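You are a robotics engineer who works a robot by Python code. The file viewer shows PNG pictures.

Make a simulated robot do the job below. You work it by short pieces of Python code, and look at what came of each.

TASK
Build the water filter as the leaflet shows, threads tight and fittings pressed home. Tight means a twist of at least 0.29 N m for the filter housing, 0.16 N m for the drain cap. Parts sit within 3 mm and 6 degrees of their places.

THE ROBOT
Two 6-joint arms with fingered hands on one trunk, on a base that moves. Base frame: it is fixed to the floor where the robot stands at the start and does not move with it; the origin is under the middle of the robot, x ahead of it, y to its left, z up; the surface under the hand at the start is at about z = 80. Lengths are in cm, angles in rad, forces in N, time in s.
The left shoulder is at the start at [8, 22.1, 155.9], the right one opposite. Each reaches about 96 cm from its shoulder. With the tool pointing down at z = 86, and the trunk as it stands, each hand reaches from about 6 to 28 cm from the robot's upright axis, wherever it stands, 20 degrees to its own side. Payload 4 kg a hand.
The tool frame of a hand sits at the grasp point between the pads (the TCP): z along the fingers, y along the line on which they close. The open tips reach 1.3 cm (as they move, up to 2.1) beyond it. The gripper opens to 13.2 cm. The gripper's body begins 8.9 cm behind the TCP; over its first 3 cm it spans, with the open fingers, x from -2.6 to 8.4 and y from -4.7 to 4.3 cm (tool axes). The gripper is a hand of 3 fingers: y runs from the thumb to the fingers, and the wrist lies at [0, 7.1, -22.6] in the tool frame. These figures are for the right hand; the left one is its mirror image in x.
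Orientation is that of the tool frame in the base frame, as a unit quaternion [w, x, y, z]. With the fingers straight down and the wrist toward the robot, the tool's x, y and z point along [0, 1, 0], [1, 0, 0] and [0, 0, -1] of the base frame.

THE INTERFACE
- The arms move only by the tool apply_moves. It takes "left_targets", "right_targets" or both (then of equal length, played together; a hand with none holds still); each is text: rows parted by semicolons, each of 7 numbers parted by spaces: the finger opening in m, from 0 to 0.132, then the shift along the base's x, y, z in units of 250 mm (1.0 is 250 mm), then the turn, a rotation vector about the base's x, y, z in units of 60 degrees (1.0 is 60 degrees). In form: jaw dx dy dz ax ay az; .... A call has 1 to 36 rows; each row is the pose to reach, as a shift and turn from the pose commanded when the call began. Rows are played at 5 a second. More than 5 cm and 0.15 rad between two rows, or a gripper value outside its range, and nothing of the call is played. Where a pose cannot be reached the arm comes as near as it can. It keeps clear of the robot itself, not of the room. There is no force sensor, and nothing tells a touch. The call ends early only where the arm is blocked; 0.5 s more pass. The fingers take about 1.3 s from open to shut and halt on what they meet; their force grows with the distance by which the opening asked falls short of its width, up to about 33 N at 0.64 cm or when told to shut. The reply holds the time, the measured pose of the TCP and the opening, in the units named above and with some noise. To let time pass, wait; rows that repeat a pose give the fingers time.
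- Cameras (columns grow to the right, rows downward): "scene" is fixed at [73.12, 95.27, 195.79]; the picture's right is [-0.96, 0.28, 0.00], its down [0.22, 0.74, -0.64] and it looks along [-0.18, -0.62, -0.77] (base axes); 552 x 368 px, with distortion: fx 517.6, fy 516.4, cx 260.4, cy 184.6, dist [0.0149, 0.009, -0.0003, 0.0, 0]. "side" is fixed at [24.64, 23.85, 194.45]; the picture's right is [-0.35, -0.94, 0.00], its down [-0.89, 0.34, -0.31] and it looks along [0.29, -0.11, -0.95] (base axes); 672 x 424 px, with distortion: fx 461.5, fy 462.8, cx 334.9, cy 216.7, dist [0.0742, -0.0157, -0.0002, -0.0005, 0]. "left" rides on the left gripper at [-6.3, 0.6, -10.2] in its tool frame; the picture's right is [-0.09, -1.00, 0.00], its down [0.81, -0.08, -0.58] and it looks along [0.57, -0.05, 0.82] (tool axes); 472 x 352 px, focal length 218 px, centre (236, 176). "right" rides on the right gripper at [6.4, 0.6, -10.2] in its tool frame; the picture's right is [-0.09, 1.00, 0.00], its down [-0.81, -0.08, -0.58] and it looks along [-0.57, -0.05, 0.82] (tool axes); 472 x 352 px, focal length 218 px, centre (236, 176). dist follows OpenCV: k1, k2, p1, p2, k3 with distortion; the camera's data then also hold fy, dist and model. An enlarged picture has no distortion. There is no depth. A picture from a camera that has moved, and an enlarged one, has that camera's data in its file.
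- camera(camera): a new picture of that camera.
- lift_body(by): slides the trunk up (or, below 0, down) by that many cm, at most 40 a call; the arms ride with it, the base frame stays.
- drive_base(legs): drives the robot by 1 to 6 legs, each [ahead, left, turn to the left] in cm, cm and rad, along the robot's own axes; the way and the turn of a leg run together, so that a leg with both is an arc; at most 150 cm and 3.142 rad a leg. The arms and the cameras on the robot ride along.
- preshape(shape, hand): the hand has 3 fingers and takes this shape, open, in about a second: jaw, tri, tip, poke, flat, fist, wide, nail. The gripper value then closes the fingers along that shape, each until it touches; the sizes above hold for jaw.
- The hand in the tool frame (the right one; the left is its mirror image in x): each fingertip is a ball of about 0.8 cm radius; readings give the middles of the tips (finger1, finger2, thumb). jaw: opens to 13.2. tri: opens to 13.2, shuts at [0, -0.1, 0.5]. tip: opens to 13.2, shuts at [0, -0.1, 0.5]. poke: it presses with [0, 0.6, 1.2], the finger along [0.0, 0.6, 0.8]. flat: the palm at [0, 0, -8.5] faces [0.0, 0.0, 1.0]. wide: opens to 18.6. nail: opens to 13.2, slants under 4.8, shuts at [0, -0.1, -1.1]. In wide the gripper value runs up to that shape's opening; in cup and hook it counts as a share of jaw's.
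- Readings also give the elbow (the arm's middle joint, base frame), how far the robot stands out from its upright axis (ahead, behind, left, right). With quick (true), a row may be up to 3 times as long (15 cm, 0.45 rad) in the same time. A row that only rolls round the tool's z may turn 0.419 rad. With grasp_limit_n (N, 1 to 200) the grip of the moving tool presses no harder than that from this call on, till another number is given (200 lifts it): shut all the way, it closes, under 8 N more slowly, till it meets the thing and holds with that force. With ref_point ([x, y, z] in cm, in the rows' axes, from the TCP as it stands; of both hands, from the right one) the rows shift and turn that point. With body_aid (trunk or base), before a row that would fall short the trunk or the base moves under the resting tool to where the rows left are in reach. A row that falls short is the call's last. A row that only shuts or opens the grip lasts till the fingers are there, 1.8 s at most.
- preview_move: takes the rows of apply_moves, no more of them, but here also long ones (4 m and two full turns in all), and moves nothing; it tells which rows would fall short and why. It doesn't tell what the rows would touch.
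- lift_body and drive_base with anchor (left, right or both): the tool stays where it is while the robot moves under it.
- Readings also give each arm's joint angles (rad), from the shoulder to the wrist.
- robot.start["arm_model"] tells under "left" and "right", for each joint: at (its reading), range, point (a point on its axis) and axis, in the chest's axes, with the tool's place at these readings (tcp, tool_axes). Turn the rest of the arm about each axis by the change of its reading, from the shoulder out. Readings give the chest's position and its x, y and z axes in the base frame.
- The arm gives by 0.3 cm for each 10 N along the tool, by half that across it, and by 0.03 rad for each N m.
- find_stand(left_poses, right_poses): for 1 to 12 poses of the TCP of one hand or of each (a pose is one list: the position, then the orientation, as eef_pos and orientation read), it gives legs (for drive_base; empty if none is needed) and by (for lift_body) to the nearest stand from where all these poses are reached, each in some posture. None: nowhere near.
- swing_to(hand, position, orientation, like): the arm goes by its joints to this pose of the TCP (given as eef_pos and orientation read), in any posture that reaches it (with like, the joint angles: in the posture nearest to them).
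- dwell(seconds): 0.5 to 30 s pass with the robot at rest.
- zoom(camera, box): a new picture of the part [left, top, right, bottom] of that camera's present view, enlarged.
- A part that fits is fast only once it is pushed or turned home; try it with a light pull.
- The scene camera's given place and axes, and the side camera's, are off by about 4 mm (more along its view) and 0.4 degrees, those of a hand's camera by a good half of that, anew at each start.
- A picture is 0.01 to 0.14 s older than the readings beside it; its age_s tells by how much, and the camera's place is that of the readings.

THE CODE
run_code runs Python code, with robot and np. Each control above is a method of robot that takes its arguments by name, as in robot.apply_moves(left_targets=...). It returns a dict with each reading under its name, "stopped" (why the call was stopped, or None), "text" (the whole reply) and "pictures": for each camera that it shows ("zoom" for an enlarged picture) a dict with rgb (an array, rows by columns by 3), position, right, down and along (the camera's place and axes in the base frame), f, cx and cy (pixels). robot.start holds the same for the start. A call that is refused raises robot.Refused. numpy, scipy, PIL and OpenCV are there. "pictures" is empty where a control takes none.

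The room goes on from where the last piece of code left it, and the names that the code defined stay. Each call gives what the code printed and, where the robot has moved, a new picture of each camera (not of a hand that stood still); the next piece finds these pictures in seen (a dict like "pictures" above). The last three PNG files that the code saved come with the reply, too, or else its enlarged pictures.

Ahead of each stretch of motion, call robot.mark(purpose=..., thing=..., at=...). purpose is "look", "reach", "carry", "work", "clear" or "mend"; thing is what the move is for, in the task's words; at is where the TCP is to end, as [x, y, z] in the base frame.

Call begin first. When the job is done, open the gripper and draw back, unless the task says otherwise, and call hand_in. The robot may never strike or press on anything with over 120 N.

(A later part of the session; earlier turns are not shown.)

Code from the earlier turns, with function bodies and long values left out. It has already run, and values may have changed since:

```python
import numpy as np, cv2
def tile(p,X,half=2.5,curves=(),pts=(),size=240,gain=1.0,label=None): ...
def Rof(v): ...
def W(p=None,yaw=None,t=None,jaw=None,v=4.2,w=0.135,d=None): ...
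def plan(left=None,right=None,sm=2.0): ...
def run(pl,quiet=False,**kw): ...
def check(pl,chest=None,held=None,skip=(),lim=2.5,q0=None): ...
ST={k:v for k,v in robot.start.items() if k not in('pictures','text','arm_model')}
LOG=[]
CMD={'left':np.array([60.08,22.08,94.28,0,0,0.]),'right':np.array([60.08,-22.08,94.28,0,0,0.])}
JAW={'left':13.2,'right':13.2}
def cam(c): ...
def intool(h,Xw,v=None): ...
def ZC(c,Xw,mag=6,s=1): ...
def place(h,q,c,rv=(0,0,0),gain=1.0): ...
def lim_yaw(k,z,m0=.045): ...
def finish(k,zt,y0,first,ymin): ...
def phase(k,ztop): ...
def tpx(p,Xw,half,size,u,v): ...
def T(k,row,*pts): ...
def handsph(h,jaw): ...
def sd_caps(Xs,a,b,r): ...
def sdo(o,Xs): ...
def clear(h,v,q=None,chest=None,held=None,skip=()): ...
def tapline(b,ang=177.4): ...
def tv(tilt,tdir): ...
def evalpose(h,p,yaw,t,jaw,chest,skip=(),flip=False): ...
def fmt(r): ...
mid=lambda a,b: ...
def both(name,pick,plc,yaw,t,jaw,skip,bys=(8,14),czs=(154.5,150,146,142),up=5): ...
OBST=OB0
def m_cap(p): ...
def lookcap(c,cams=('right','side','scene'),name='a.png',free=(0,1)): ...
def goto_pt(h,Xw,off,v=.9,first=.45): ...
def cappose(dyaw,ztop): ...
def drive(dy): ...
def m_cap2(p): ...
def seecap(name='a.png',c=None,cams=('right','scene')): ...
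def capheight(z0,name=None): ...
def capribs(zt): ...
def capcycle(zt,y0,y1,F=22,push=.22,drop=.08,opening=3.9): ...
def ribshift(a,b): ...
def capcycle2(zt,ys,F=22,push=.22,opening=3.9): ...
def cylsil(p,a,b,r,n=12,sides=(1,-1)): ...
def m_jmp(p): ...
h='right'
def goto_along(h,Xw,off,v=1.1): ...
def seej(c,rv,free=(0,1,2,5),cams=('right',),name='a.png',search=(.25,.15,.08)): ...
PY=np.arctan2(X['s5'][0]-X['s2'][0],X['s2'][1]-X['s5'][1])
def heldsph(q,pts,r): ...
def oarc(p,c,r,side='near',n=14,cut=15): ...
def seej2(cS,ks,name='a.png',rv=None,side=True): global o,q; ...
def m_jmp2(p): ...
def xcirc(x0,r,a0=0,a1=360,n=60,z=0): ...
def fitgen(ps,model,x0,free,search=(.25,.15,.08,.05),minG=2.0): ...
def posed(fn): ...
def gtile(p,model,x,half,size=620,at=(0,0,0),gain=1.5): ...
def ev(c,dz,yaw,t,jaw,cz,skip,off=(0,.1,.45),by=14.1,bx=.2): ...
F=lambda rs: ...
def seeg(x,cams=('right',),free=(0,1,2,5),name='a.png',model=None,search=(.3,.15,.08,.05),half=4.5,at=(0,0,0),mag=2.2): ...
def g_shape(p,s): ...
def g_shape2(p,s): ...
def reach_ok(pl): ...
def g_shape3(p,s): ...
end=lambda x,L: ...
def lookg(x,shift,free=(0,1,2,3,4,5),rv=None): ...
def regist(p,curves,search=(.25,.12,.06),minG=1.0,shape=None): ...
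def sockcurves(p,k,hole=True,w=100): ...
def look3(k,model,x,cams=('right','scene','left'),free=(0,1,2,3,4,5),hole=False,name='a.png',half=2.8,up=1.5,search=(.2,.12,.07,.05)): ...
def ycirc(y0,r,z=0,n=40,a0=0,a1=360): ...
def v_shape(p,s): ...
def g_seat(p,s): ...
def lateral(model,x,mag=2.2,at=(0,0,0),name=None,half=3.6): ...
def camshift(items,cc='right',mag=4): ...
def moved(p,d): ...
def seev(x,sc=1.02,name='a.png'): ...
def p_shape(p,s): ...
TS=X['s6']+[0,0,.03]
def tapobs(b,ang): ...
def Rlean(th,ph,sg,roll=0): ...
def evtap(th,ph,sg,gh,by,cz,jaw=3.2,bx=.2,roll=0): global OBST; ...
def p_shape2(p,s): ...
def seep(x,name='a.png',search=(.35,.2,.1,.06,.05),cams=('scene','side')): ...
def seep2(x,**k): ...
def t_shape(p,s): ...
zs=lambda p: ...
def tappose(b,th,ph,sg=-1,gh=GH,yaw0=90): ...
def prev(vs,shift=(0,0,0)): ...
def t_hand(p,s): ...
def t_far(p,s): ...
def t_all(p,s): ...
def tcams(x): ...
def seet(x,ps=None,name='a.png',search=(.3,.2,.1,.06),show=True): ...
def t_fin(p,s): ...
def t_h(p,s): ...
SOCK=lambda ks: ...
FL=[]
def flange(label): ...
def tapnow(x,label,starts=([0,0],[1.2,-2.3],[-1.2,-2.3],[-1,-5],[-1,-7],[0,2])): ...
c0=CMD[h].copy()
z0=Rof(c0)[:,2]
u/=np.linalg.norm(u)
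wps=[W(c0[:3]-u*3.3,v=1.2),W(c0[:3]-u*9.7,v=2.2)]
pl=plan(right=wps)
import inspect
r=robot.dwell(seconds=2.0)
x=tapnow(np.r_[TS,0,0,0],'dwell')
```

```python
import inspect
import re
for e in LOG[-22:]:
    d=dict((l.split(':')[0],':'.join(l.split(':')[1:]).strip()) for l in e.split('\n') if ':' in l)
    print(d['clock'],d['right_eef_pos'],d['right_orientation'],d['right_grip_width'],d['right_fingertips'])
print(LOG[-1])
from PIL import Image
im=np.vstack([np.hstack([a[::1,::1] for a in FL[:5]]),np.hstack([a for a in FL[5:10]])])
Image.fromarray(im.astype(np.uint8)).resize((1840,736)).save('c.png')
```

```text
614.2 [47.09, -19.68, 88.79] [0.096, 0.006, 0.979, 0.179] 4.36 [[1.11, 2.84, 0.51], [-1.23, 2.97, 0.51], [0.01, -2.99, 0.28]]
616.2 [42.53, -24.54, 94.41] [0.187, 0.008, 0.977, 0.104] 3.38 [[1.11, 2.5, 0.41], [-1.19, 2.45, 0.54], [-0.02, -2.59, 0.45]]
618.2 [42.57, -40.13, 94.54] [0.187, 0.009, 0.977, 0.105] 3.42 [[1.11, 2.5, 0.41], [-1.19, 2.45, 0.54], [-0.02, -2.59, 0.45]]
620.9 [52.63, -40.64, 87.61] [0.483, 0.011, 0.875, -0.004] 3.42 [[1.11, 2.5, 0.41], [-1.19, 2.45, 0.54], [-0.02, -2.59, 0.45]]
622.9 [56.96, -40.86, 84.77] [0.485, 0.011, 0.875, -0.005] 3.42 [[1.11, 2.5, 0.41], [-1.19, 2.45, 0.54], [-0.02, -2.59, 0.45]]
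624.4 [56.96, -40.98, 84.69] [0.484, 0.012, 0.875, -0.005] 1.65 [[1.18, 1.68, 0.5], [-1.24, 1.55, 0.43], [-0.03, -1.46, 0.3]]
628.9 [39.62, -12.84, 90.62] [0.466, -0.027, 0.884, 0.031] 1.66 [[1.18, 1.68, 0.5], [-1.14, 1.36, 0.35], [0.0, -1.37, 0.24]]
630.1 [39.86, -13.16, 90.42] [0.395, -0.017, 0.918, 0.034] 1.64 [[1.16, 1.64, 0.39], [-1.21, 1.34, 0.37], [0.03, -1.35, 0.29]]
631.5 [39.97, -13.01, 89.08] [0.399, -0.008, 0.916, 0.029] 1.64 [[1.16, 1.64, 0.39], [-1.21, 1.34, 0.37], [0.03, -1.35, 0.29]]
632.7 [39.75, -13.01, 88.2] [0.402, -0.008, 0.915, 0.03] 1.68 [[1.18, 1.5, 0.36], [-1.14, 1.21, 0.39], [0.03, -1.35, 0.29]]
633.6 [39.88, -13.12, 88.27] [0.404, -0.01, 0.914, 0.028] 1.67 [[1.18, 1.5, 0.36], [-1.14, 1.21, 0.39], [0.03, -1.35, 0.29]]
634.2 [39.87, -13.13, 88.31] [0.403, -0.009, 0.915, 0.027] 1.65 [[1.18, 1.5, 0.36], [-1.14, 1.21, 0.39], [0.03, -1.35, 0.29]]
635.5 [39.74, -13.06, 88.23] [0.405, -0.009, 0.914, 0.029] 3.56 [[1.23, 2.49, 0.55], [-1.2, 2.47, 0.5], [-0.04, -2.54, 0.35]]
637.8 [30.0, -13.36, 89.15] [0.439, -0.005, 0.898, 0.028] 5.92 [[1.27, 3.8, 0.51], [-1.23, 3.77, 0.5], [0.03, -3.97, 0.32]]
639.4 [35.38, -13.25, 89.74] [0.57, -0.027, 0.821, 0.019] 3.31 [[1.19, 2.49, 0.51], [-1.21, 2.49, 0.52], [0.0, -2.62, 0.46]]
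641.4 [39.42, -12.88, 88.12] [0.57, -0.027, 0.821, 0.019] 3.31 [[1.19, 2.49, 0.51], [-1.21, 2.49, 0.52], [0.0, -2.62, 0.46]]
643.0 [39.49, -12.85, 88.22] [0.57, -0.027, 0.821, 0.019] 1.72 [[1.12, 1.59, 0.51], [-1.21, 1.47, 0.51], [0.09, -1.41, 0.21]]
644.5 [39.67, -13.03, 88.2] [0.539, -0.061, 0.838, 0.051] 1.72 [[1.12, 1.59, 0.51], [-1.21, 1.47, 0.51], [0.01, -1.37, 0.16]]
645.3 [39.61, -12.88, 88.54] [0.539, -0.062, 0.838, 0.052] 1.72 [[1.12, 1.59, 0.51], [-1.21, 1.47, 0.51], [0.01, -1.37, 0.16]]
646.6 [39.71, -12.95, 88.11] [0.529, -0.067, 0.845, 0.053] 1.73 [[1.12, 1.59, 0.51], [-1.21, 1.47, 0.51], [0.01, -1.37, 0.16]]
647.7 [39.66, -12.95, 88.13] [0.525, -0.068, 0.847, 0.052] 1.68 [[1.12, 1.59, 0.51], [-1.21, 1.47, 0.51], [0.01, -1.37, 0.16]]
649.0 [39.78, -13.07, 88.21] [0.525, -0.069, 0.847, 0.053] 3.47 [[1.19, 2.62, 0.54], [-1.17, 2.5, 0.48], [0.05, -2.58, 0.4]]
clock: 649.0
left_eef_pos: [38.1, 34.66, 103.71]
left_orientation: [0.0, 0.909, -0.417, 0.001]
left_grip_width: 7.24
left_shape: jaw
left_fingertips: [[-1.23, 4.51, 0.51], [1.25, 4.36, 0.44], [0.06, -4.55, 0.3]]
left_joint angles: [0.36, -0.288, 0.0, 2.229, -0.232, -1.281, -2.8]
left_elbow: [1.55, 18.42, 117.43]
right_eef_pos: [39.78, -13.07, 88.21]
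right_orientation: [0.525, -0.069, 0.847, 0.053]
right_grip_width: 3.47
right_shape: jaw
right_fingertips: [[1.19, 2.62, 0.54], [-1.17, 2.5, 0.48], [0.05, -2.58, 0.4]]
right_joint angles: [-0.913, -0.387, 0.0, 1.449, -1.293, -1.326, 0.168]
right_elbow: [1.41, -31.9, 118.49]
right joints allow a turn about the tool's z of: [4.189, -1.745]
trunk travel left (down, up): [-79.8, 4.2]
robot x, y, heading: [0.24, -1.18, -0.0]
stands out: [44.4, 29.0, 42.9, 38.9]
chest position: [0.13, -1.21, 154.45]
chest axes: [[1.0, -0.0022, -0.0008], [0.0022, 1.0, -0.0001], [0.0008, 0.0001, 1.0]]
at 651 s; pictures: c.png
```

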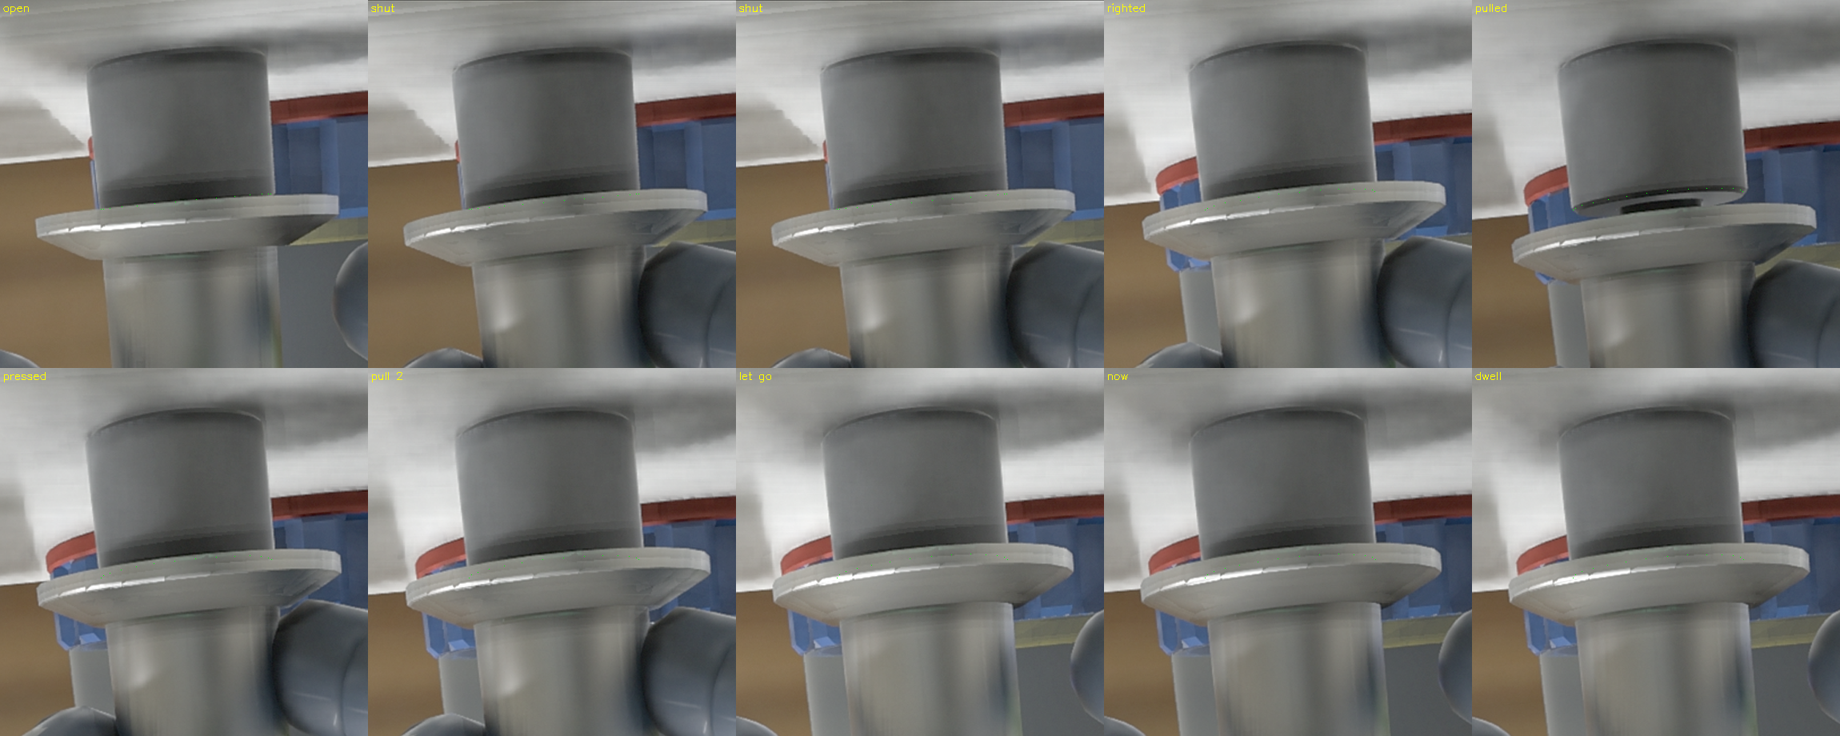

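```python
a=robot.zoom(camera='side',box=[232,10,350,110])['pictures']['zoom']['rgb']
b=robot.zoom(camera='side',box=[335,0,453,100])['pictures']['zoom']['rgb']
c_=robot.zoom(camera='side',box=[250,70,368,170])['pictures']['zoom']['rgb']
d_=robot.zoom(camera='side',box=[340,40,458,140])['pictures']['zoom']['rgb']
print(a.shape)
im=np.vstack([np.hstack([a,b]),np.hstack([c_,d_])])
Image.fromarray(im.astype(np.uint8)).save('c.png')
```

```text
(422, 672, 3)
at 651 s; pictures: c.png
```

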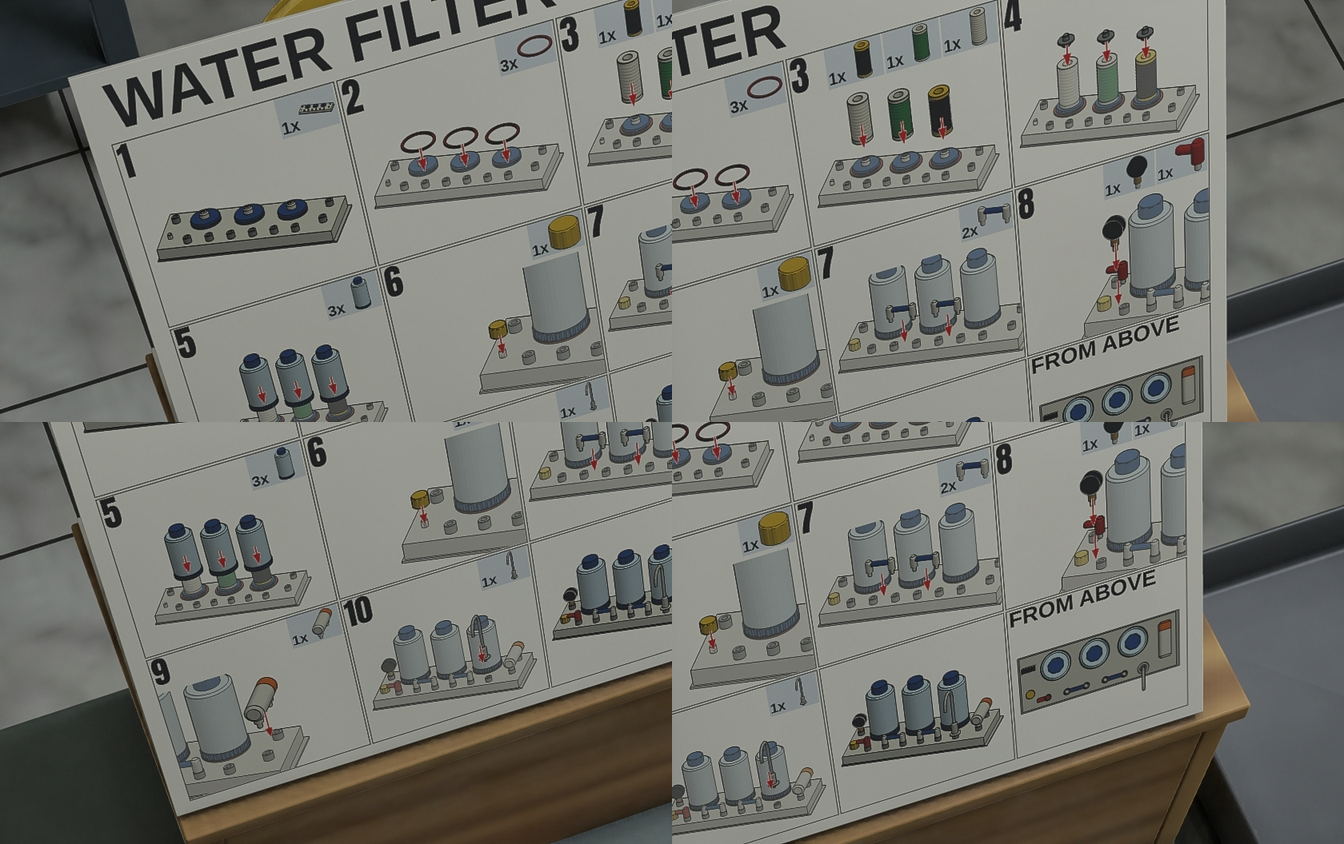

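```python
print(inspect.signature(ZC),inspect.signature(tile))
def prj(c,P):
    P=np.atleast_2d(P)-np.array(c['position'])
    z=P@np.array(c['along'])
    return np.c_[c['cx']+c['f']*(P@np.array(c['right']))/z, c['cy']+c['f']*(P@np.array(c['down']))/z]
ZZ={}
for cam,w in (('scene',44),('side',72)):
    c0=robot.camera(camera=cam)['pictures'][cam]
    u,v=prj(c0,[31,-13.5,97.5])[0]
    H,Wd=c0['rgb'].shape[:2]
    hw=w*Wd/H/2*0.8; hh=w/2*0.8
    ZZ[cam]=robot.zoom(camera=cam,box=[int(u-hw),int(v-hh),int(u+hw),int(v+hh)])['pictures']['zoom']
    print(cam,ZZ[cam]['rgb'].shape,ZZ[cam]['f'])
import cv2
ims=[cv2.resize(ZZ[k]['rgb'],None,fx=1.5,fy=1.5,interpolation=cv2.INTER_CUBIC) for k in ('scene','side')]
Hh=max(i.shape[0] for i in ims)
im=np.hstack([np.pad(i,((0,Hh-i.shape[0]),(0,0),(0,0))) for i in ims])
im=(255*(im/255.)**0.7).astype(np.uint8)
Image.fromarray(im).save('c.png'); print([i.shape for i in ims])
```

```text
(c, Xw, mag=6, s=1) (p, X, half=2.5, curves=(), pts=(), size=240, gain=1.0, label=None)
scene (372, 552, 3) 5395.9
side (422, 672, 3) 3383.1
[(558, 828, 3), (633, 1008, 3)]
at 651 s; pictures: c.png
```

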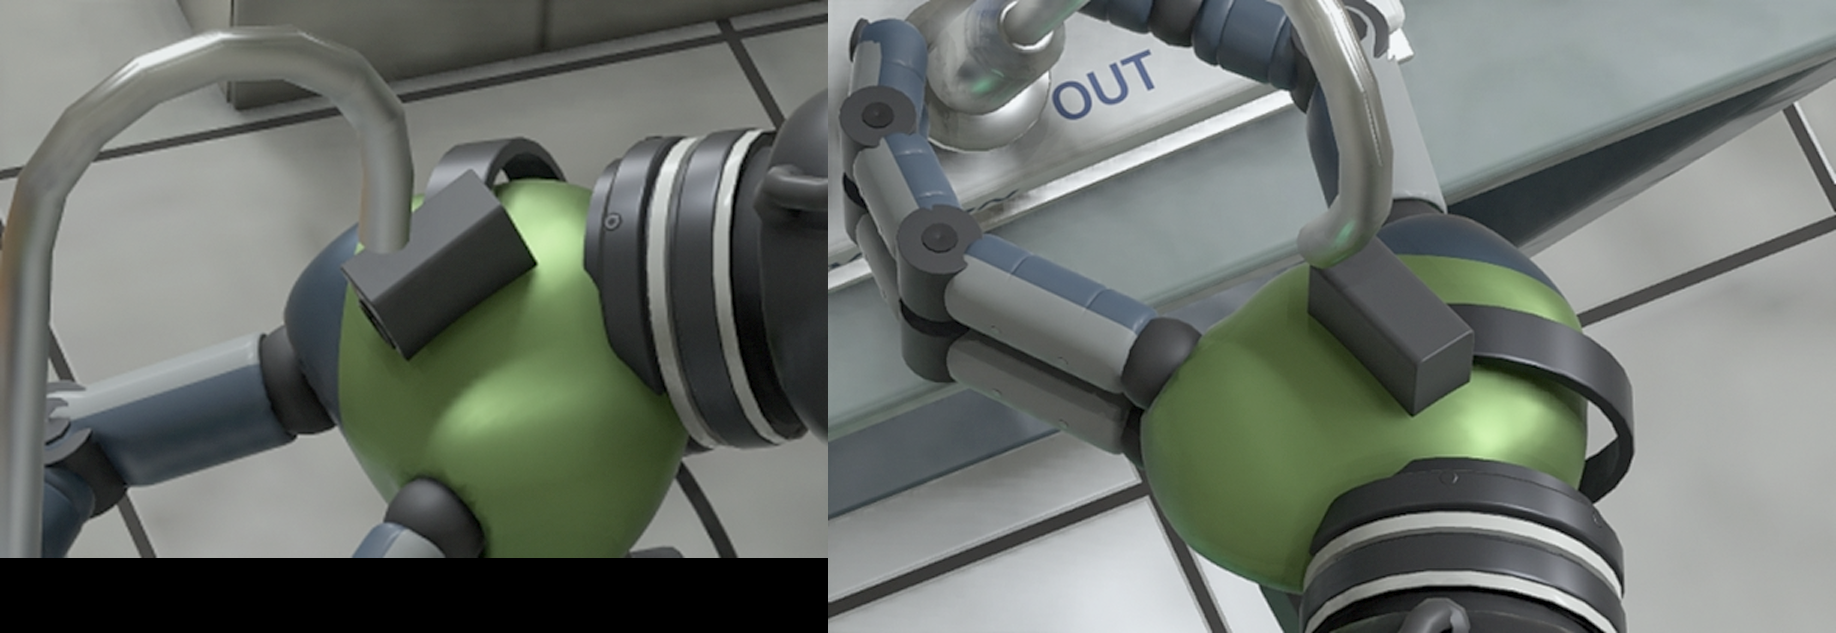

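```python
def ray_(c,u,v):
    d=np.array(c['along'])+np.array(c['right'])*(u-c['cx'])/c['f']+np.array(c['down'])*(v-c['cy'])/c['f']
    return np.array(c['position'],float),d/np.linalg.norm(d)
def tri_(rs):
    A=np.zeros((3,3));b=np.zeros(3)
    for o,d in rs:
        M=np.eye(3)-np.outer(d,d);A+=M;b+=M@o
    p=np.linalg.solve(A,b)
    return p,max(np.linalg.norm(np.cross(p-o,d)) for o,d in rs)
prs={'rtn':((503,207),(1417,363)),'rtf':((472,168),(1474,335)),'rbn':((537,263),(1415,416)),'ftn':((372,302),(1310,265)),'fbn':((408,360),(1310,313)),'spout':((384,241),(1323,243))}
from scipy.spatial.transform import Rotation as Rot
q=[0.525,-0.069,0.847,0.053]; Rt=Rot.from_quat(q[1:]+q[:1]).as_matrix(); Pt=np.array([39.79,-12.94,88.19])
BX={}
for k,(a,b) in prs.items():
    p,e=tri_([ray_(ZZ['scene'],(a[0]+.5)/1.5-.5,(a[1]+.5)/1.5-.5),ray_(ZZ['side'],(b[0]-828+.5)/1.5-.5,(b[1]+.5)/1.5-.5)])
    BX[k]=p; print(k,p.round(2),round(e,2),'tool',(Rt.T@(p-Pt)).round(2))
n=np.cross(BX['rtf']-BX['rtn'],BX['ftn']-BX['rtn']);n/=np.linalg.norm(n)
print(n,(BX['spout']-BX['rtn'])@n)
```

```text
rtn [ 29.67 -13.67  98.97] 0.17 tool [ -5.17   1.21 -13.82]
rtf [ 29.8  -14.99  98.86] 0.15 tool [ -5.05  -0.11 -13.87]
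rbn [ 28.85 -13.82  97.32] 0.17 tool [ -3.32   1.18 -13.84]
ftn [ 32.26 -13.15  97.71] 0.09 tool [ -5.21   1.26 -10.9 ]
fbn [ 31.47 -13.33  96.01] 0.16 tool [ -3.33   1.19 -10.86]
spout [ 32.32 -12.82  99.49] 0.2 tool [ -6.86   1.61 -11.57]
[ 0.44 -0.03  0.9 ] 1.619592324215077
at 651 s; pictures: none, as the robot has not moved
```

```python
robot.mark(purpose='mend',thing='tap',at=[39.8,-13.0,88.3])
c0=CMD[h].copy()
rows=np.array([np.r_[c0,0.0], np.r_[c0+[-0.02,0,0.08,0,0,0],0.0], np.r_[c0+[-0.04,0,0.16,0,0,0],0.0]])
run({h:rows},quiet=True,grasp_limit_n=6)
x=tapnow(np.r_[TS,0,0,0],'light pull')
print(CMD[h],ST['right_eef_pos'],ST['right_grip_width'])
```

```text
Traceback (most recent call last):
  File "code231", line 5, in <module>
    x=tapnow(np.r_[TS,0,0,0],'light pull')
  File "code218", line 3, in tapnow
    dc,s,_=camshift(SK,mag=4); vt=truetcp(h)+dc
           ~~~~~~~~^^^^^^^^^^
  File "code171", line 6, in camshift
    p=ZC(cc,np.array(c),mag); p['cv']=fn(p); ps.append(p)
  File "code20", line 11, in Zat
    p0=S0[c] if c in('side','scene') else cam(c)
                                          ~~~^^^
TypeError: 'str' object is not callable
at 653 s; pictures: scene, right, side
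```

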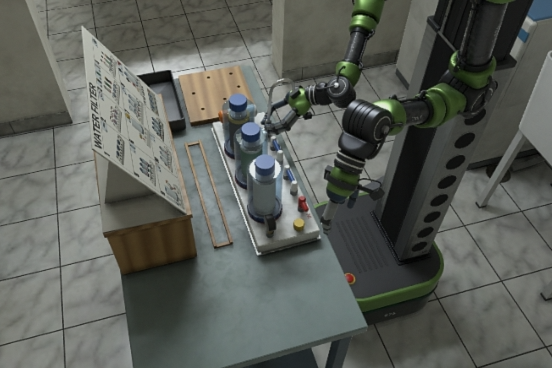

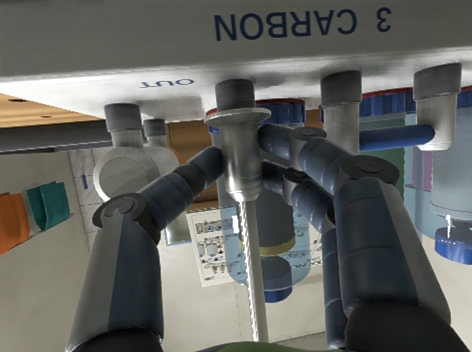

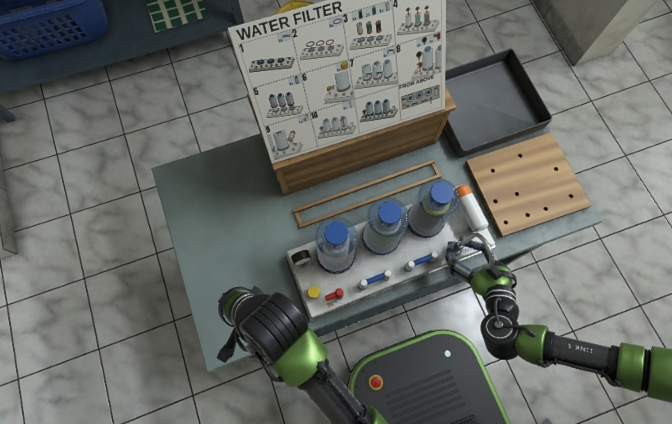

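```python
import types,dis
def cam(c): return robot.camera(camera=c)['pictures'][c]
over={'prj','Rot','H','Wd','n','q','p','e','a','b','d','d_','c_','im','ims','u','v','w','hw','hh','k','re','Rt','Pt','x','c0','rows','f','Hh','ZZ','BX','prs','ray_','tri_','r','cam','Image','cv2'}
def gl(code):
    s={i.argval for i in dis.get_instructions(code) if i.opname in('LOAD_GLOBAL','LOAD_NAME')}
    for cc_ in code.co_consts:
        if isinstance(cc_,types.CodeType): s|=gl(cc_)
    return s
for nm,fn_ in list(globals().items()):
    if isinstance(fn_,types.FunctionType):
        s_=gl(fn_.__code__)&over-{'Image','cv2'}
        if s_: print(nm,s_)
```

```text
Zat {'cam'}
corr {'Rot'}
bundle {'Rot'}
fk {'Rot'}
ik {'Rot'}
Rdown {'Rot'}
Rof {'Rot'}
quatR {'Rot'}
vecof {'Rot'}
rowtext {'Rot'}
fitring6 {'Rot'}
camtool {'cam'}
locate {'cam'}
truetcp {'cam'}
fitbody {'Rot'}
bodytile {'Rot'}
seecart {'Rot'}
seeplug {'Rot'}
place {'Rot'}
seehous {'Rot'}
about {'Rot'}
heldsph {'Rot'}
seej2 {'Rot', 'q'}
posed {'Rot'}
mg {'Rot'}
end {'Rot'}
mv {'Rot'}
mgs {'Rot'}
seev {'Rot'}
mp {'Rot'}
Rlean {'Rot'}
mp2 {'Rot'}
seep {'Rot'}
mt {'Rot'}
mt2 {'Rot'}
mtf {'Rot'}
mta {'Rot'}
tcams {'Rot'}
mtF {'Rot'}
mtH {'Rot'}
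at 653 s; pictures: none, as the robot has not moved
```

```python
x=tapnow(np.r_[TS,0,0,0],'light pull')
print(CMD[h],ST['right_eef_pos'],ST['right_grip_width'])
```

```text
light pull base [-0.07  0.05 -0.08] rot [ 0.59 -3.24  1.43] 142.0 [87.6, 142.0, 142.0, 95.8, 87.9, 87.1] true-cmd [-0.07  0.13 -0.07] err [-0.07  0.08 -0.04 -0.15 -0.09  0.26] [[1.16, 1.68, 0.52], [-1.18, 1.51, 0.5], [0.07, -1.54, 0.39]]
[ 39.8  -13.06  88.28  99.47  11.61 -62.89] [39.73, -12.98, 88.24] 1.47
at 653 s; pictures: a.png, b.png
```

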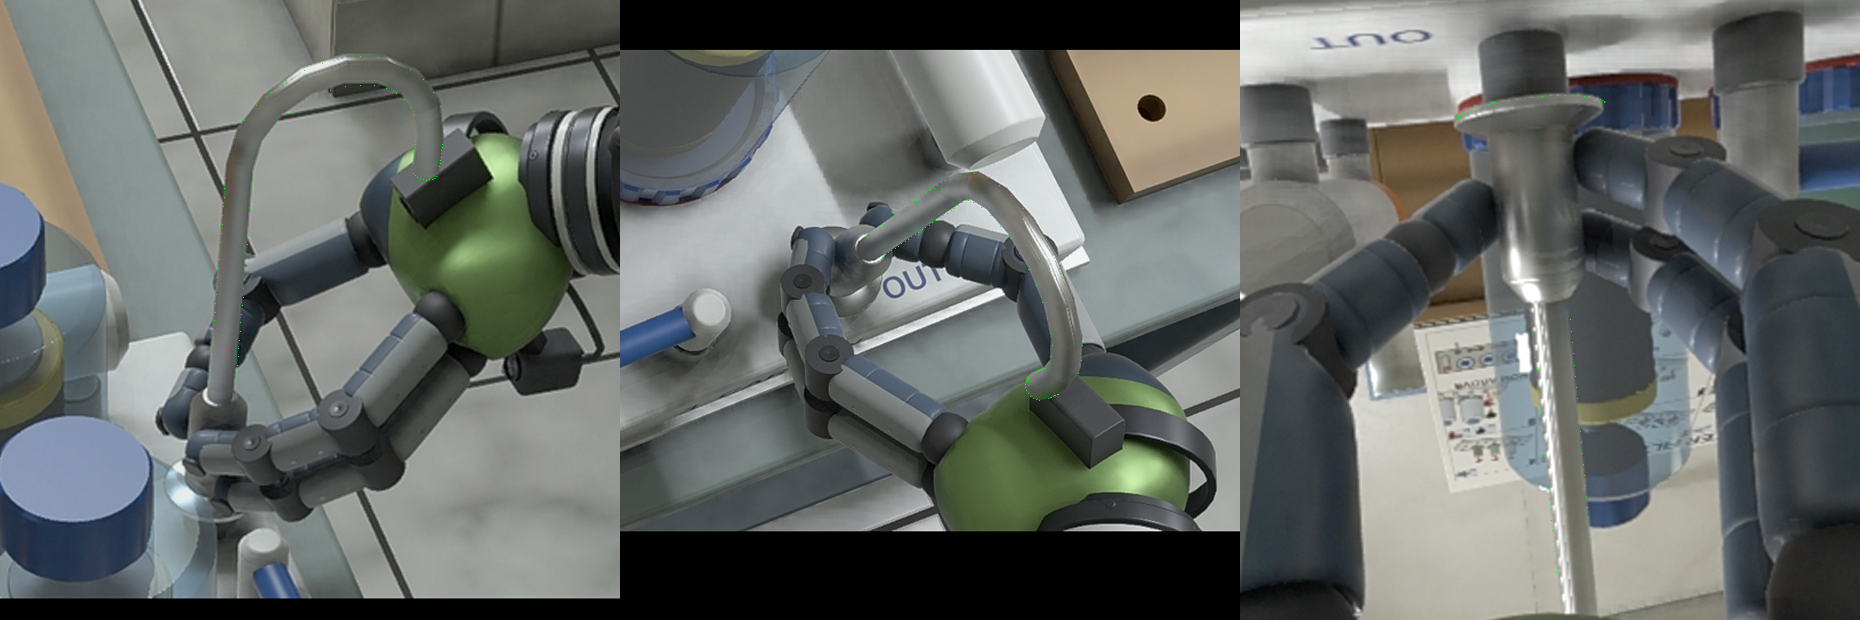

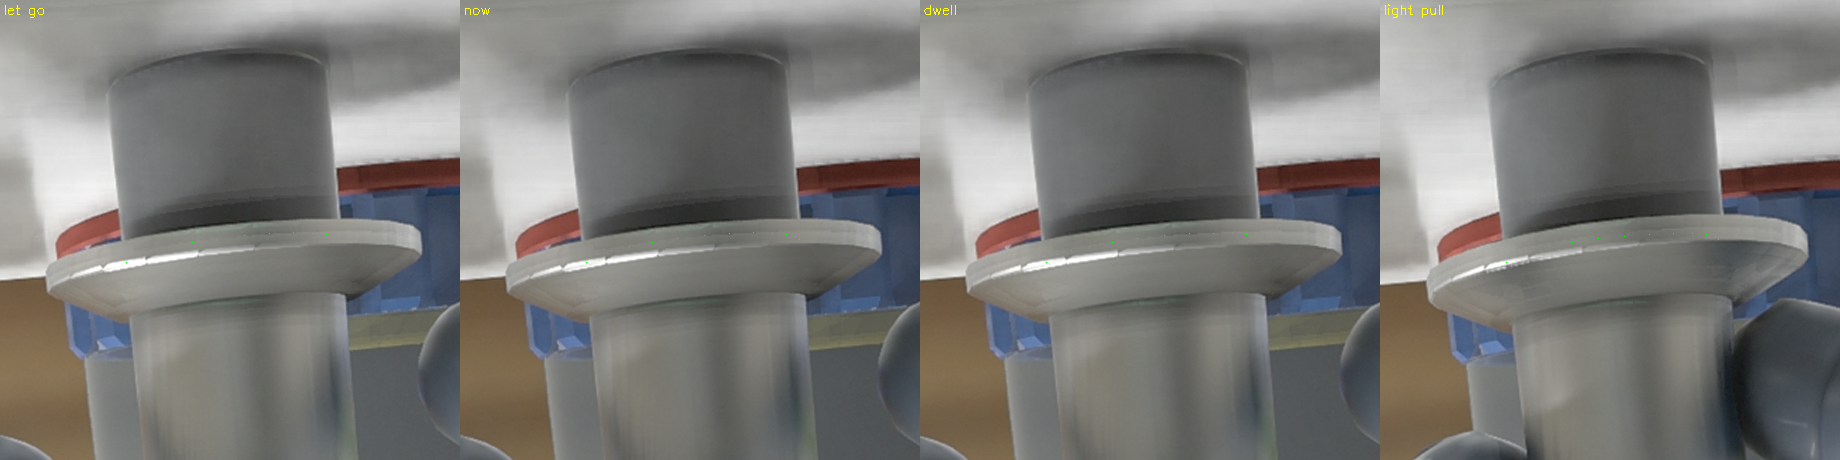

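```python
pn=place(h,x[:6],TS+[-0.03,0,-0.08],(0,0,PY))
print(CMD[h],pn)
c0=CMD[h].copy(); pn=np.array(pn)
rows=np.array([np.r_[c0+(pn-c0)*s_,0.0] for s_ in (0.35,0.75,1.0)])
run({h:rows},quiet=True)
x=tapnow(np.r_[TS,0,0,0],'righted, light pull')
print(CMD[h],ST['right_eef_pos'],ST['right_grip_width'])
```

```text
[ 39.8  -13.06  88.28  99.47  11.61 -62.89] [ 39.99 -13.08  88.27  98.08   9.49 -59.91]
righted, light pull base [-0.03  0.    0.03] rot [ 1.01 -0.71  0.49] 145.0 [145.0, 145.0, 107.2, 83.3, 83.6, 91.9] true-cmd [-0.05  0.17 -0.  ] err [-0.13  0.17  0.05 -0.11 -0.13 -0.11] [[1.24, 1.76, 0.5], [-1.22, 1.44, 0.54], [0.08, -1.52, 0.42]]
[ 39.99 -13.08  88.27  98.08   9.49 -59.91] [39.86, -12.91, 88.32] 1.44
at 655 s; pictures: scene, right, side, a.png, b.png
```

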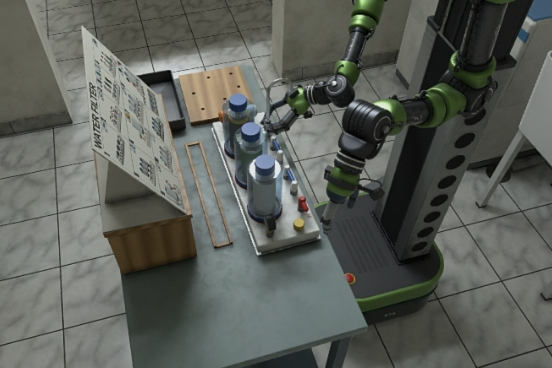

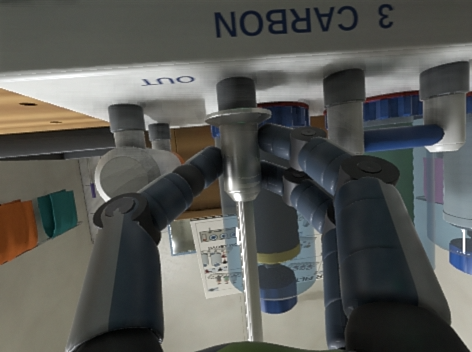

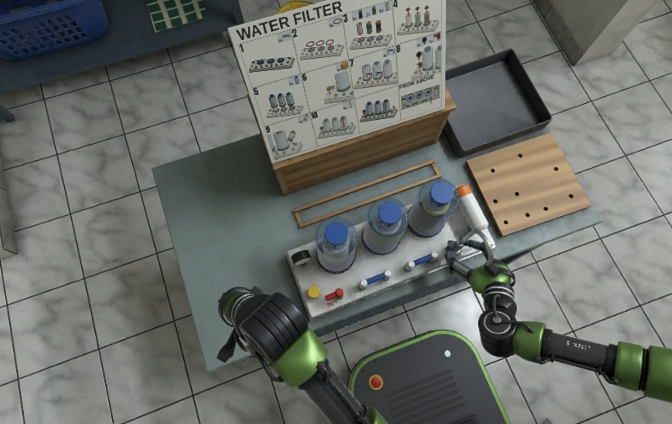

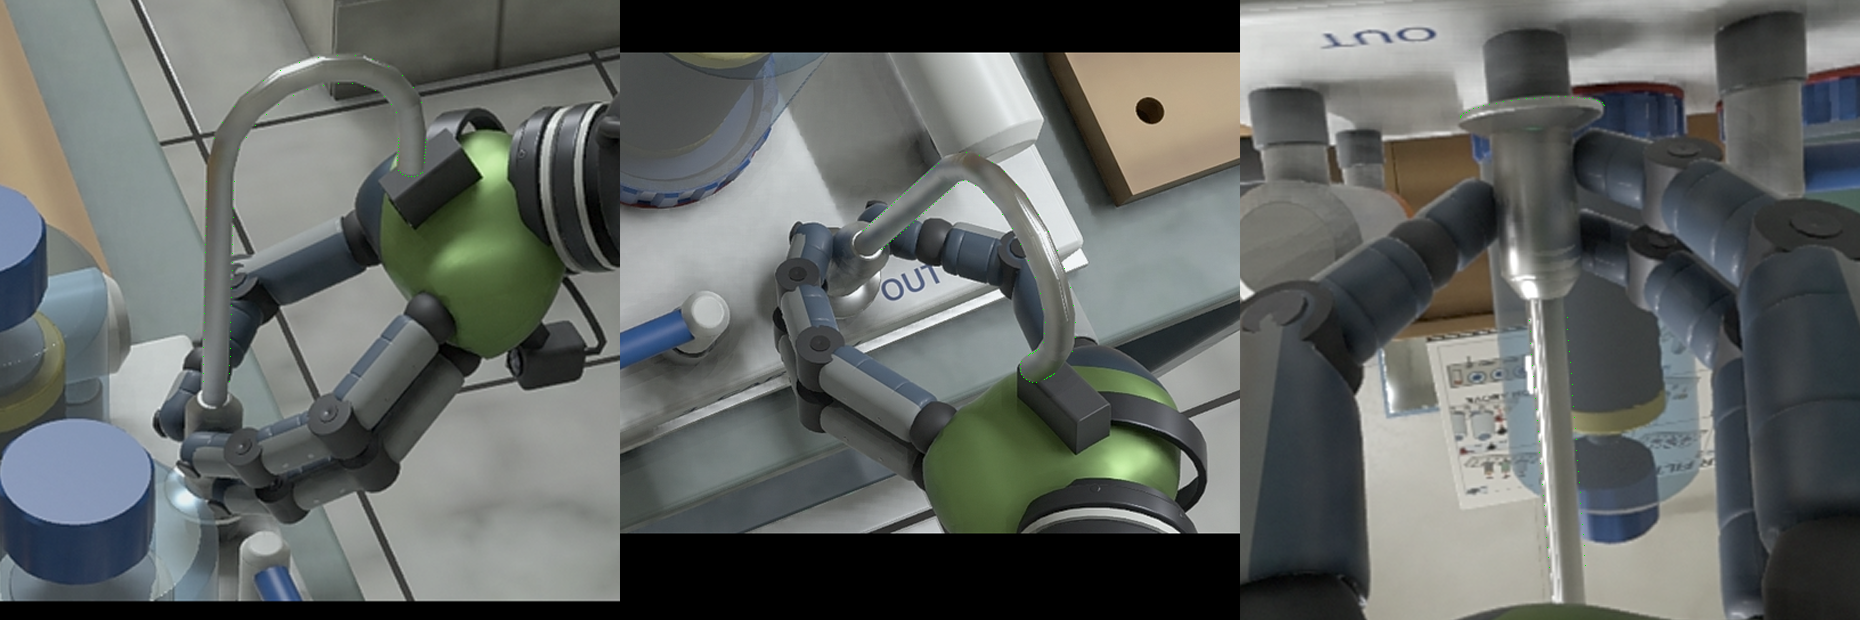

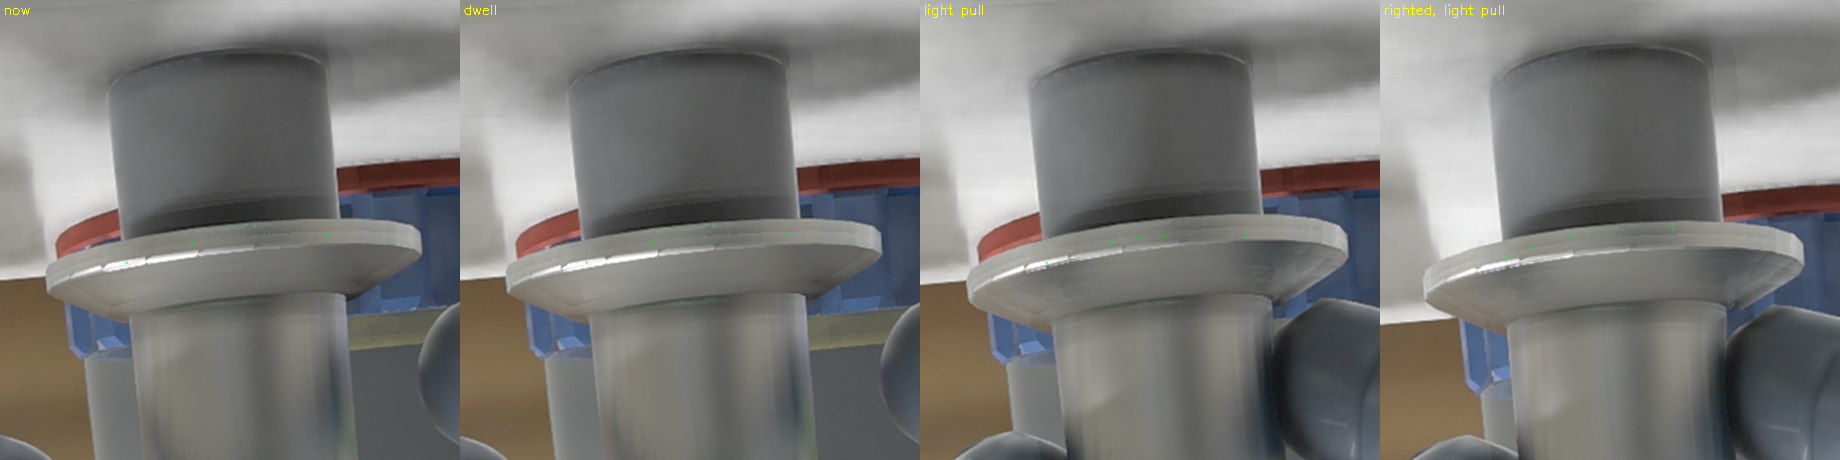

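```python
def parse(e):
    return dict((l.split(':')[0],':'.join(l.split(':')[1:]).strip()) for l in e.split('\n') if ':' in l)
print(len(LOG))
for i_,e_ in enumerate(LOG):
    dd=parse(e_)
    try:
        print(i_,dd['clock'],'L',dd['left_eef_pos'],dd['left_grip_width'],'R',dd['right_eef_pos'],dd['right_grip_width'])
    except Exception as ex: print(i_,'?',e_[:60])
```

```text
[53.25, 43.79, 98.13] 7.07 R [37.94, -42.86, 112.6] 5.07
98 329.9 L [53.36, 43.67, 98.03] 4.19 R [37.94, -42.85, 112.61] 5.07
99 334.5 L [49.1, 14.3, 119.32] 4.18 R [37.94, -42.93, 112.53] 5.07
100 337.3 L [48.9, 14.44, 104.36] 4.18 R [37.94, -42.94, 112.53] 5.07
101 338.6 L [48.89, 14.65, 103.45] 4.16 R [37.96, -43.09, 112.59] 5.07
102 341.5 L [48.96, 14.34, 103.21] 4.11 R [37.87, -42.78, 112.7] 5.07
103 348.8 L [48.78, 14.37, 103.18] 4.15 R [37.91, -42.76, 112.69] 5.07
104 356.0 L [48.93, 14.27, 103.13] 4.22 R [37.87, -42.79, 112.68] 5.07
105 363.1 L [48.97, 14.36, 102.98] 4.16 R [37.89, -42.79, 112.68] 5.07
106 370.3 L [48.96, 14.38, 102.93] 4.22 R [37.89, -42.75, 112.69] 5.07
107 377.5 L [48.9, 14.49, 102.88] 4.23 R [37.88, -42.74, 112.7] 5.07
108 384.7 L [49.0, 14.39, 102.75] 4.23 R [37.88, -42.75, 112.7] 5.07
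109 391.8 L [49.01, 14.33, 102.66] 4.33 R [37.89, -42.76, 112.7] 5.07
110 399.0 L [48.93, 14.2, 102.42] 4.19 R [37.88, -42.79, 112.68] 5.07
111 406.1 L [48.85, 14.35, 102.45] 4.19 R [37.9, -42.8, 112.68] 5.07
112 412.4 L [48.96, 14.37, 102.35] 4.32 R [37.97, -42.92, 112.45] 5.07
113 413.7 L [48.92, 14.3, 102.38] 7.2 R [37.95, -42.9, 112.47] 5.07
114 417.0 L [38.01, 35.88, 107.78] 7.24 R [56.61, -48.74, 93.93] 3.91
115 418.3 L [38.1, 35.85, 100.98] 7.24 R [56.63, -48.7, 86.97] 3.91
116 420.7 L [38.02, 35.96, 100.78] 7.24 R [57.07, -48.22, 83.75] 3.81
117 422.5 L [38.02, 35.94, 100.75] 7.24 R [56.89, -48.22, 83.67] 2.27
118 425.8 L [38.04, 35.97, 100.74] 7.24 R [37.92, -46.09, 93.65] 2.26
119 426.9 L [37.99, 35.92, 105.63] 7.24 R [37.96, -46.02, 98.52] 2.26
120 429.2 L [38.15, 49.93, 105.71] 7.24 R [37.82, -32.25, 98.54] 2.26
121 434.2 L [38.08, 50.1, 105.8] 7.24 R [41.59, 22.01, 87.94] 2.19
122 436.0 L [38.08, 50.15, 105.79] 7.24 R [41.54, 22.14, 86.1] 2.24
123 436.9 L [37.89, 50.1, 105.79] 7.24 R [41.64, 22.08, 86.01] 2.24
124 440.9 L [38.12, 50.06, 105.75] 7.24 R [41.39, 22.97, 85.83] 2.27
125 447.7 L [38.16, 50.02, 105.75] 7.24 R [41.83, 22.23, 86.31] 2.39
126 452.8 L [38.05, 50.08, 105.8] 7.24 R [41.48, 22.76, 85.97] 2.35
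127 459.9 L [38.13, 49.94, 105.56] 7.24 R [41.99, 22.36, 86.03] 2.27
128 464.9 L [38.15, 50.15, 105.65] 7.24 R [41.45, 22.64, 86.03] 2.22
129 472.4 L [38.11, 50.08, 105.66] 7.24 R [42.06, 22.29, 86.24] 2.25
130 477.5 L [38.14, 50.16, 105.69] 7.24 R [41.35, 22.62, 85.96] 2.2
131 484.4 L [38.11, 50.15, 105.81] 7.24 R [41.94, 22.48, 86.24] 2.05
132 489.5 L [38.07, 50.21, 105.76] 7.24 R [41.42, 22.51, 85.89] 2.04
133 495.1 L [38.12, 50.21, 105.74] 7.24 R [41.87, 22.26, 85.99] 2.15
134 498.6 L [38.16, 50.27, 105.73] 7.24 R [41.52, 22.36, 85.77] 2.23
135 500.3 L [38.2, 50.26, 105.71] 7.24 R [41.61, 22.48, 85.76] 2.24
136 507.1 L [38.17, 50.06, 105.76] 7.24 R [42.04, 22.42, 85.93] 2.2
137 509.2 L [38.14, 50.07, 105.76] 7.24 R [41.83, 22.27, 85.77] 2.2
138 511.4 L [38.1, 50.22, 105.65] 7.24 R [41.52, 22.28, 85.77] 2.14
139 513.3 L [37.99, 50.21, 105.72] 7.24 R [41.24, 22.79, 85.67] 2.05
140 515.6 L [38.05, 50.07, 105.7] 7.24 R [41.39, 22.25, 85.65] 3.96
141 520.4 L [38.12, 50.02, 105.64] 7.24 R [40.07, -32.2, 87.96] 2.42
142 522.0 L [38.12, 50.02, 105.64] 7.24 R [41.42, -31.74, 84.38] 2.42
143 523.3 L [38.11, 50.01, 105.65] 7.24 R [41.54, -31.86, 84.62] 1.03
144 525.2 L [38.12, 50.03, 105.64] 7.24 R [41.77, -31.59, 89.83] 1.03
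145 527.8 L [38.14, 49.97, 105.8] 7.24 R [39.58, -3.67, 90.27] 1.03
146 528.7 L [38.14, 49.98, 105.81] 7.24 R [39.59, -3.72, 89.8] 1.04
147 529.9 L [38.12, 49.98, 105.81] 7.24 R [39.46, -3.53, 88.84] 1.07
148 531.1 L [38.04, 49.98, 105.81] 7.24 R [39.48, -3.75, 87.92] 1.13
149 532.0 L [37.96, 50.0, 105.75] 7.24 R [39.49, -3.69, 87.87] 1.24
150 533.0 L [38.17, 49.94, 105.73] 7.24 R [39.48, -3.65, 87.98] 1.13
151 534.6 L [38.12, 49.98, 105.73] 7.24 R [39.26, -3.71, 88.08] 2.29
152 538.2 L [38.03, 49.98, 105.79] 7.24 R [45.88, -32.14, 87.98] 2.34
153 539.8 L [38.03, 49.97, 105.8] 7.24 R [47.6, -31.92, 84.61] 2.34
154 541.2 L [38.01, 49.95, 105.8] 7.24 R [47.57, -31.96, 84.59] 1.02
155 546.1 L [38.1, 50.09, 105.67] 7.24 R [39.21, 8.3, 90.05] 1.02
156 547.0 L [38.09, 50.09, 105.66] 7.24 R [39.26, 8.16, 89.91] 1.01
157 548.4 L [38.07, 50.09, 105.67] 7.24 R [39.14, 8.33, 88.87] 1.02
158 549.9 L [37.97, 50.04, 105.78] 7.24 R [39.26, 8.27, 87.97] 1.1
159 550.9 L [38.11, 50.0, 105.69] 7.24 R [39.19, 8.31, 88.12] 1.06
160 551.9 L [38.09, 49.96, 105.7] 7.24 R [39.28, 8.23, 88.28] 2.33
161 556.5 L [38.13, 49.89, 105.91] 7.24 R [54.96, -31.66, 92.74] 3.49
162 557.4 L [38.13, 49.92, 103.65] 7.24 R [55.16, -31.52, 90.86] 3.49
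163 559.3 L [38.14, 49.92, 103.64] 7.24 R [55.86, -32.22, 86.24] 3.49
164 560.8 L [38.15, 49.91, 103.64] 7.24 R [55.66, -32.04, 86.41] 1.95
165 564.0 L [38.15, 49.96, 103.62] 7.24 R [34.62, -15.29, 93.34] 1.95
166 569.2 L [38.05, 50.1, 103.65] 7.24 R [49.74, 22.67, 92.2] 1.95
167 570.1 L [38.05, 50.1, 103.65] 7.24 R [49.9, 22.84, 91.67] 1.95
168 571.3 L [38.06, 50.1, 103.65] 7.24 R [49.66, 22.92, 90.79] 1.95
169 572.7 L [38.04, 50.03, 103.76] 7.24 R [49.75, 22.87, 89.72] 2.0
170 573.7 L [38.09, 50.08, 103.71] 7.24 R [49.8, 22.91, 89.88] 1.98
171 574.4 L [38.08, 50.05, 103.73] 7.24 R [49.92, 22.84, 90.08] 2.5
172 580.3 L [38.06, 49.86, 103.71] 7.24 R [40.43, -39.55, 88.23] 2.99
173 582.3 L [38.04, 49.87, 103.71] 7.24 R [41.61, -39.69, 84.21] 2.99
174 583.8 L [38.05, 49.87, 103.71] 7.24 R [41.46, -39.73, 84.3] 1.42
175 589.4 L [38.22, 50.08, 103.69] 7.24 R [39.21, 17.21, 90.4] 1.51
176 590.5 L [38.22, 50.09, 103.68] 7.24 R [38.98, 17.53, 89.43] 1.51
177 591.8 L [38.22, 50.07, 103.69] 7.24 R [39.03, 17.58, 88.69] 1.48
178 593.2 L [38.1, 49.97, 103.88] 7.24 R [39.14, 17.58, 87.72] 1.53
179 594.1 L [38.2, 50.0, 103.71] 7.24 R [39.17, 17.51, 87.81] 1.48
180 595.3 L [38.14, 50.15, 103.76] 7.24 R [39.16, 17.61, 87.99] 3.06
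181 601.5 L [38.05, 49.86, 103.79] 7.24 R [45.56, -49.39, 89.74] 5.35
182 603.2 L [38.05, 49.85, 103.79] 7.24 R [46.44, -47.95, 85.32] 5.35
183 604.8 L [38.06, 49.84, 103.8] 7.24 R [46.57, -47.82, 85.14] 3.55
184 609.1 L [38.11, 49.96, 103.9] 7.24 R [47.32, -19.69, 91.37] 3.55
185 610.1 L [38.11, 49.96, 103.9] 7.24 R [47.13, -19.72, 90.38] 3.55
186 611.2 L [38.11, 49.96, 103.9] 7.24 R [47.1, -19.69, 89.61] 3.55
187 612.5 L [37.98, 50.03, 103.76] 7.24 R [47.09, -19.73, 88.64] 3.56
188 613.4 L [38.18, 49.75, 103.72] 7.24 R [47.07, -19.69, 88.82] 3.48
189 614.2 L [38.15, 49.76, 103.73] 7.24 R [47.09, -19.68, 88.79] 4.36
190 616.2 L [38.16, 49.76, 103.72] 7.24 R [42.53, -24.54, 94.41] 3.38
191 618.2 L [38.11, 34.44, 103.82] 7.24 R [42.57, -40.13, 94.54] 3.42
192 620.9 L [38.18, 34.52, 103.71] 7.24 R [52.63, -40.64, 87.61] 3.42
193 622.9 L [38.15, 34.52, 103.72] 7.24 R [56.96, -40.86, 84.77] 3.42
194 624.4 L [38.16, 34.52, 103.72] 7.24 R [56.96, -40.98, 84.69] 1.65
195 628.9 L [38.14, 34.54, 103.72] 7.24 R [39.62, -12.84, 90.62] 1.66
196 630.1 L [38.15, 34.56, 103.71] 7.24 R [39.86, -13.16, 90.42] 1.64
197 631.5 L [38.14, 34.54, 103.72] 7.24 R [39.97, -13.01, 89.08] 1.64
198 632.7 L [37.99, 34.5, 103.77] 7.24 R [39.75, -13.01, 88.2] 1.68
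199 633.6 L [38.19, 34.62, 103.64] 7.24 R [39.88, -13.12, 88.27] 1.67
200 634.2 L [38.22, 34.63, 103.64] 7.24 R [39.87, -13.13, 88.31] 1.65
201 635.5 L [38.14, 34.6, 103.67] 7.24 R [39.74, -13.06, 88.23] 3.56
202 637.8 L [37.97, 34.59, 103.72] 7.24 R [30.0, -13.36, 89.15] 5.92
203 639.4 L [37.97, 34.61, 103.71] 7.24 R [35.38, -13.25, 89.74] 3.31
204 641.4 L [37.98, 34.61, 103.71] 7.24 R [39.42, -12.88, 88.12] 3.31
205 643.0 L [38.0, 34.61, 103.7] 7.24 R [39.49, -12.85, 88.22] 1.72
206 644.5 L [37.97, 34.6, 103.72] 7.24 R [39.67, -13.03, 88.2] 1.72
207 645.3 L [37.98, 34.6, 103.71] 7.24 R [39.61, -12.88, 88.54] 1.72
208 646.6 L [38.05, 34.54, 103.73] 7.24 R [39.71, -12.95, 88.11] 1.73
209 647.7 L [38.15, 34.66, 103.71] 7.24 R [39.66, -12.95, 88.13] 1.68
210 649.0 L [38.1, 34.66, 103.71] 7.24 R [39.78, -13.07, 88.21] 3.47
211 652.9 L [38.1, 34.67, 103.71] 7.24 R [39.73, -12.98, 88.24] 1.47
212 654.5 L [38.09, 34.61, 103.83] 7.24 R [39.86, -12.91, 88.32] 1.44
at 655 s; pictures: none, as the robot has not moved
```

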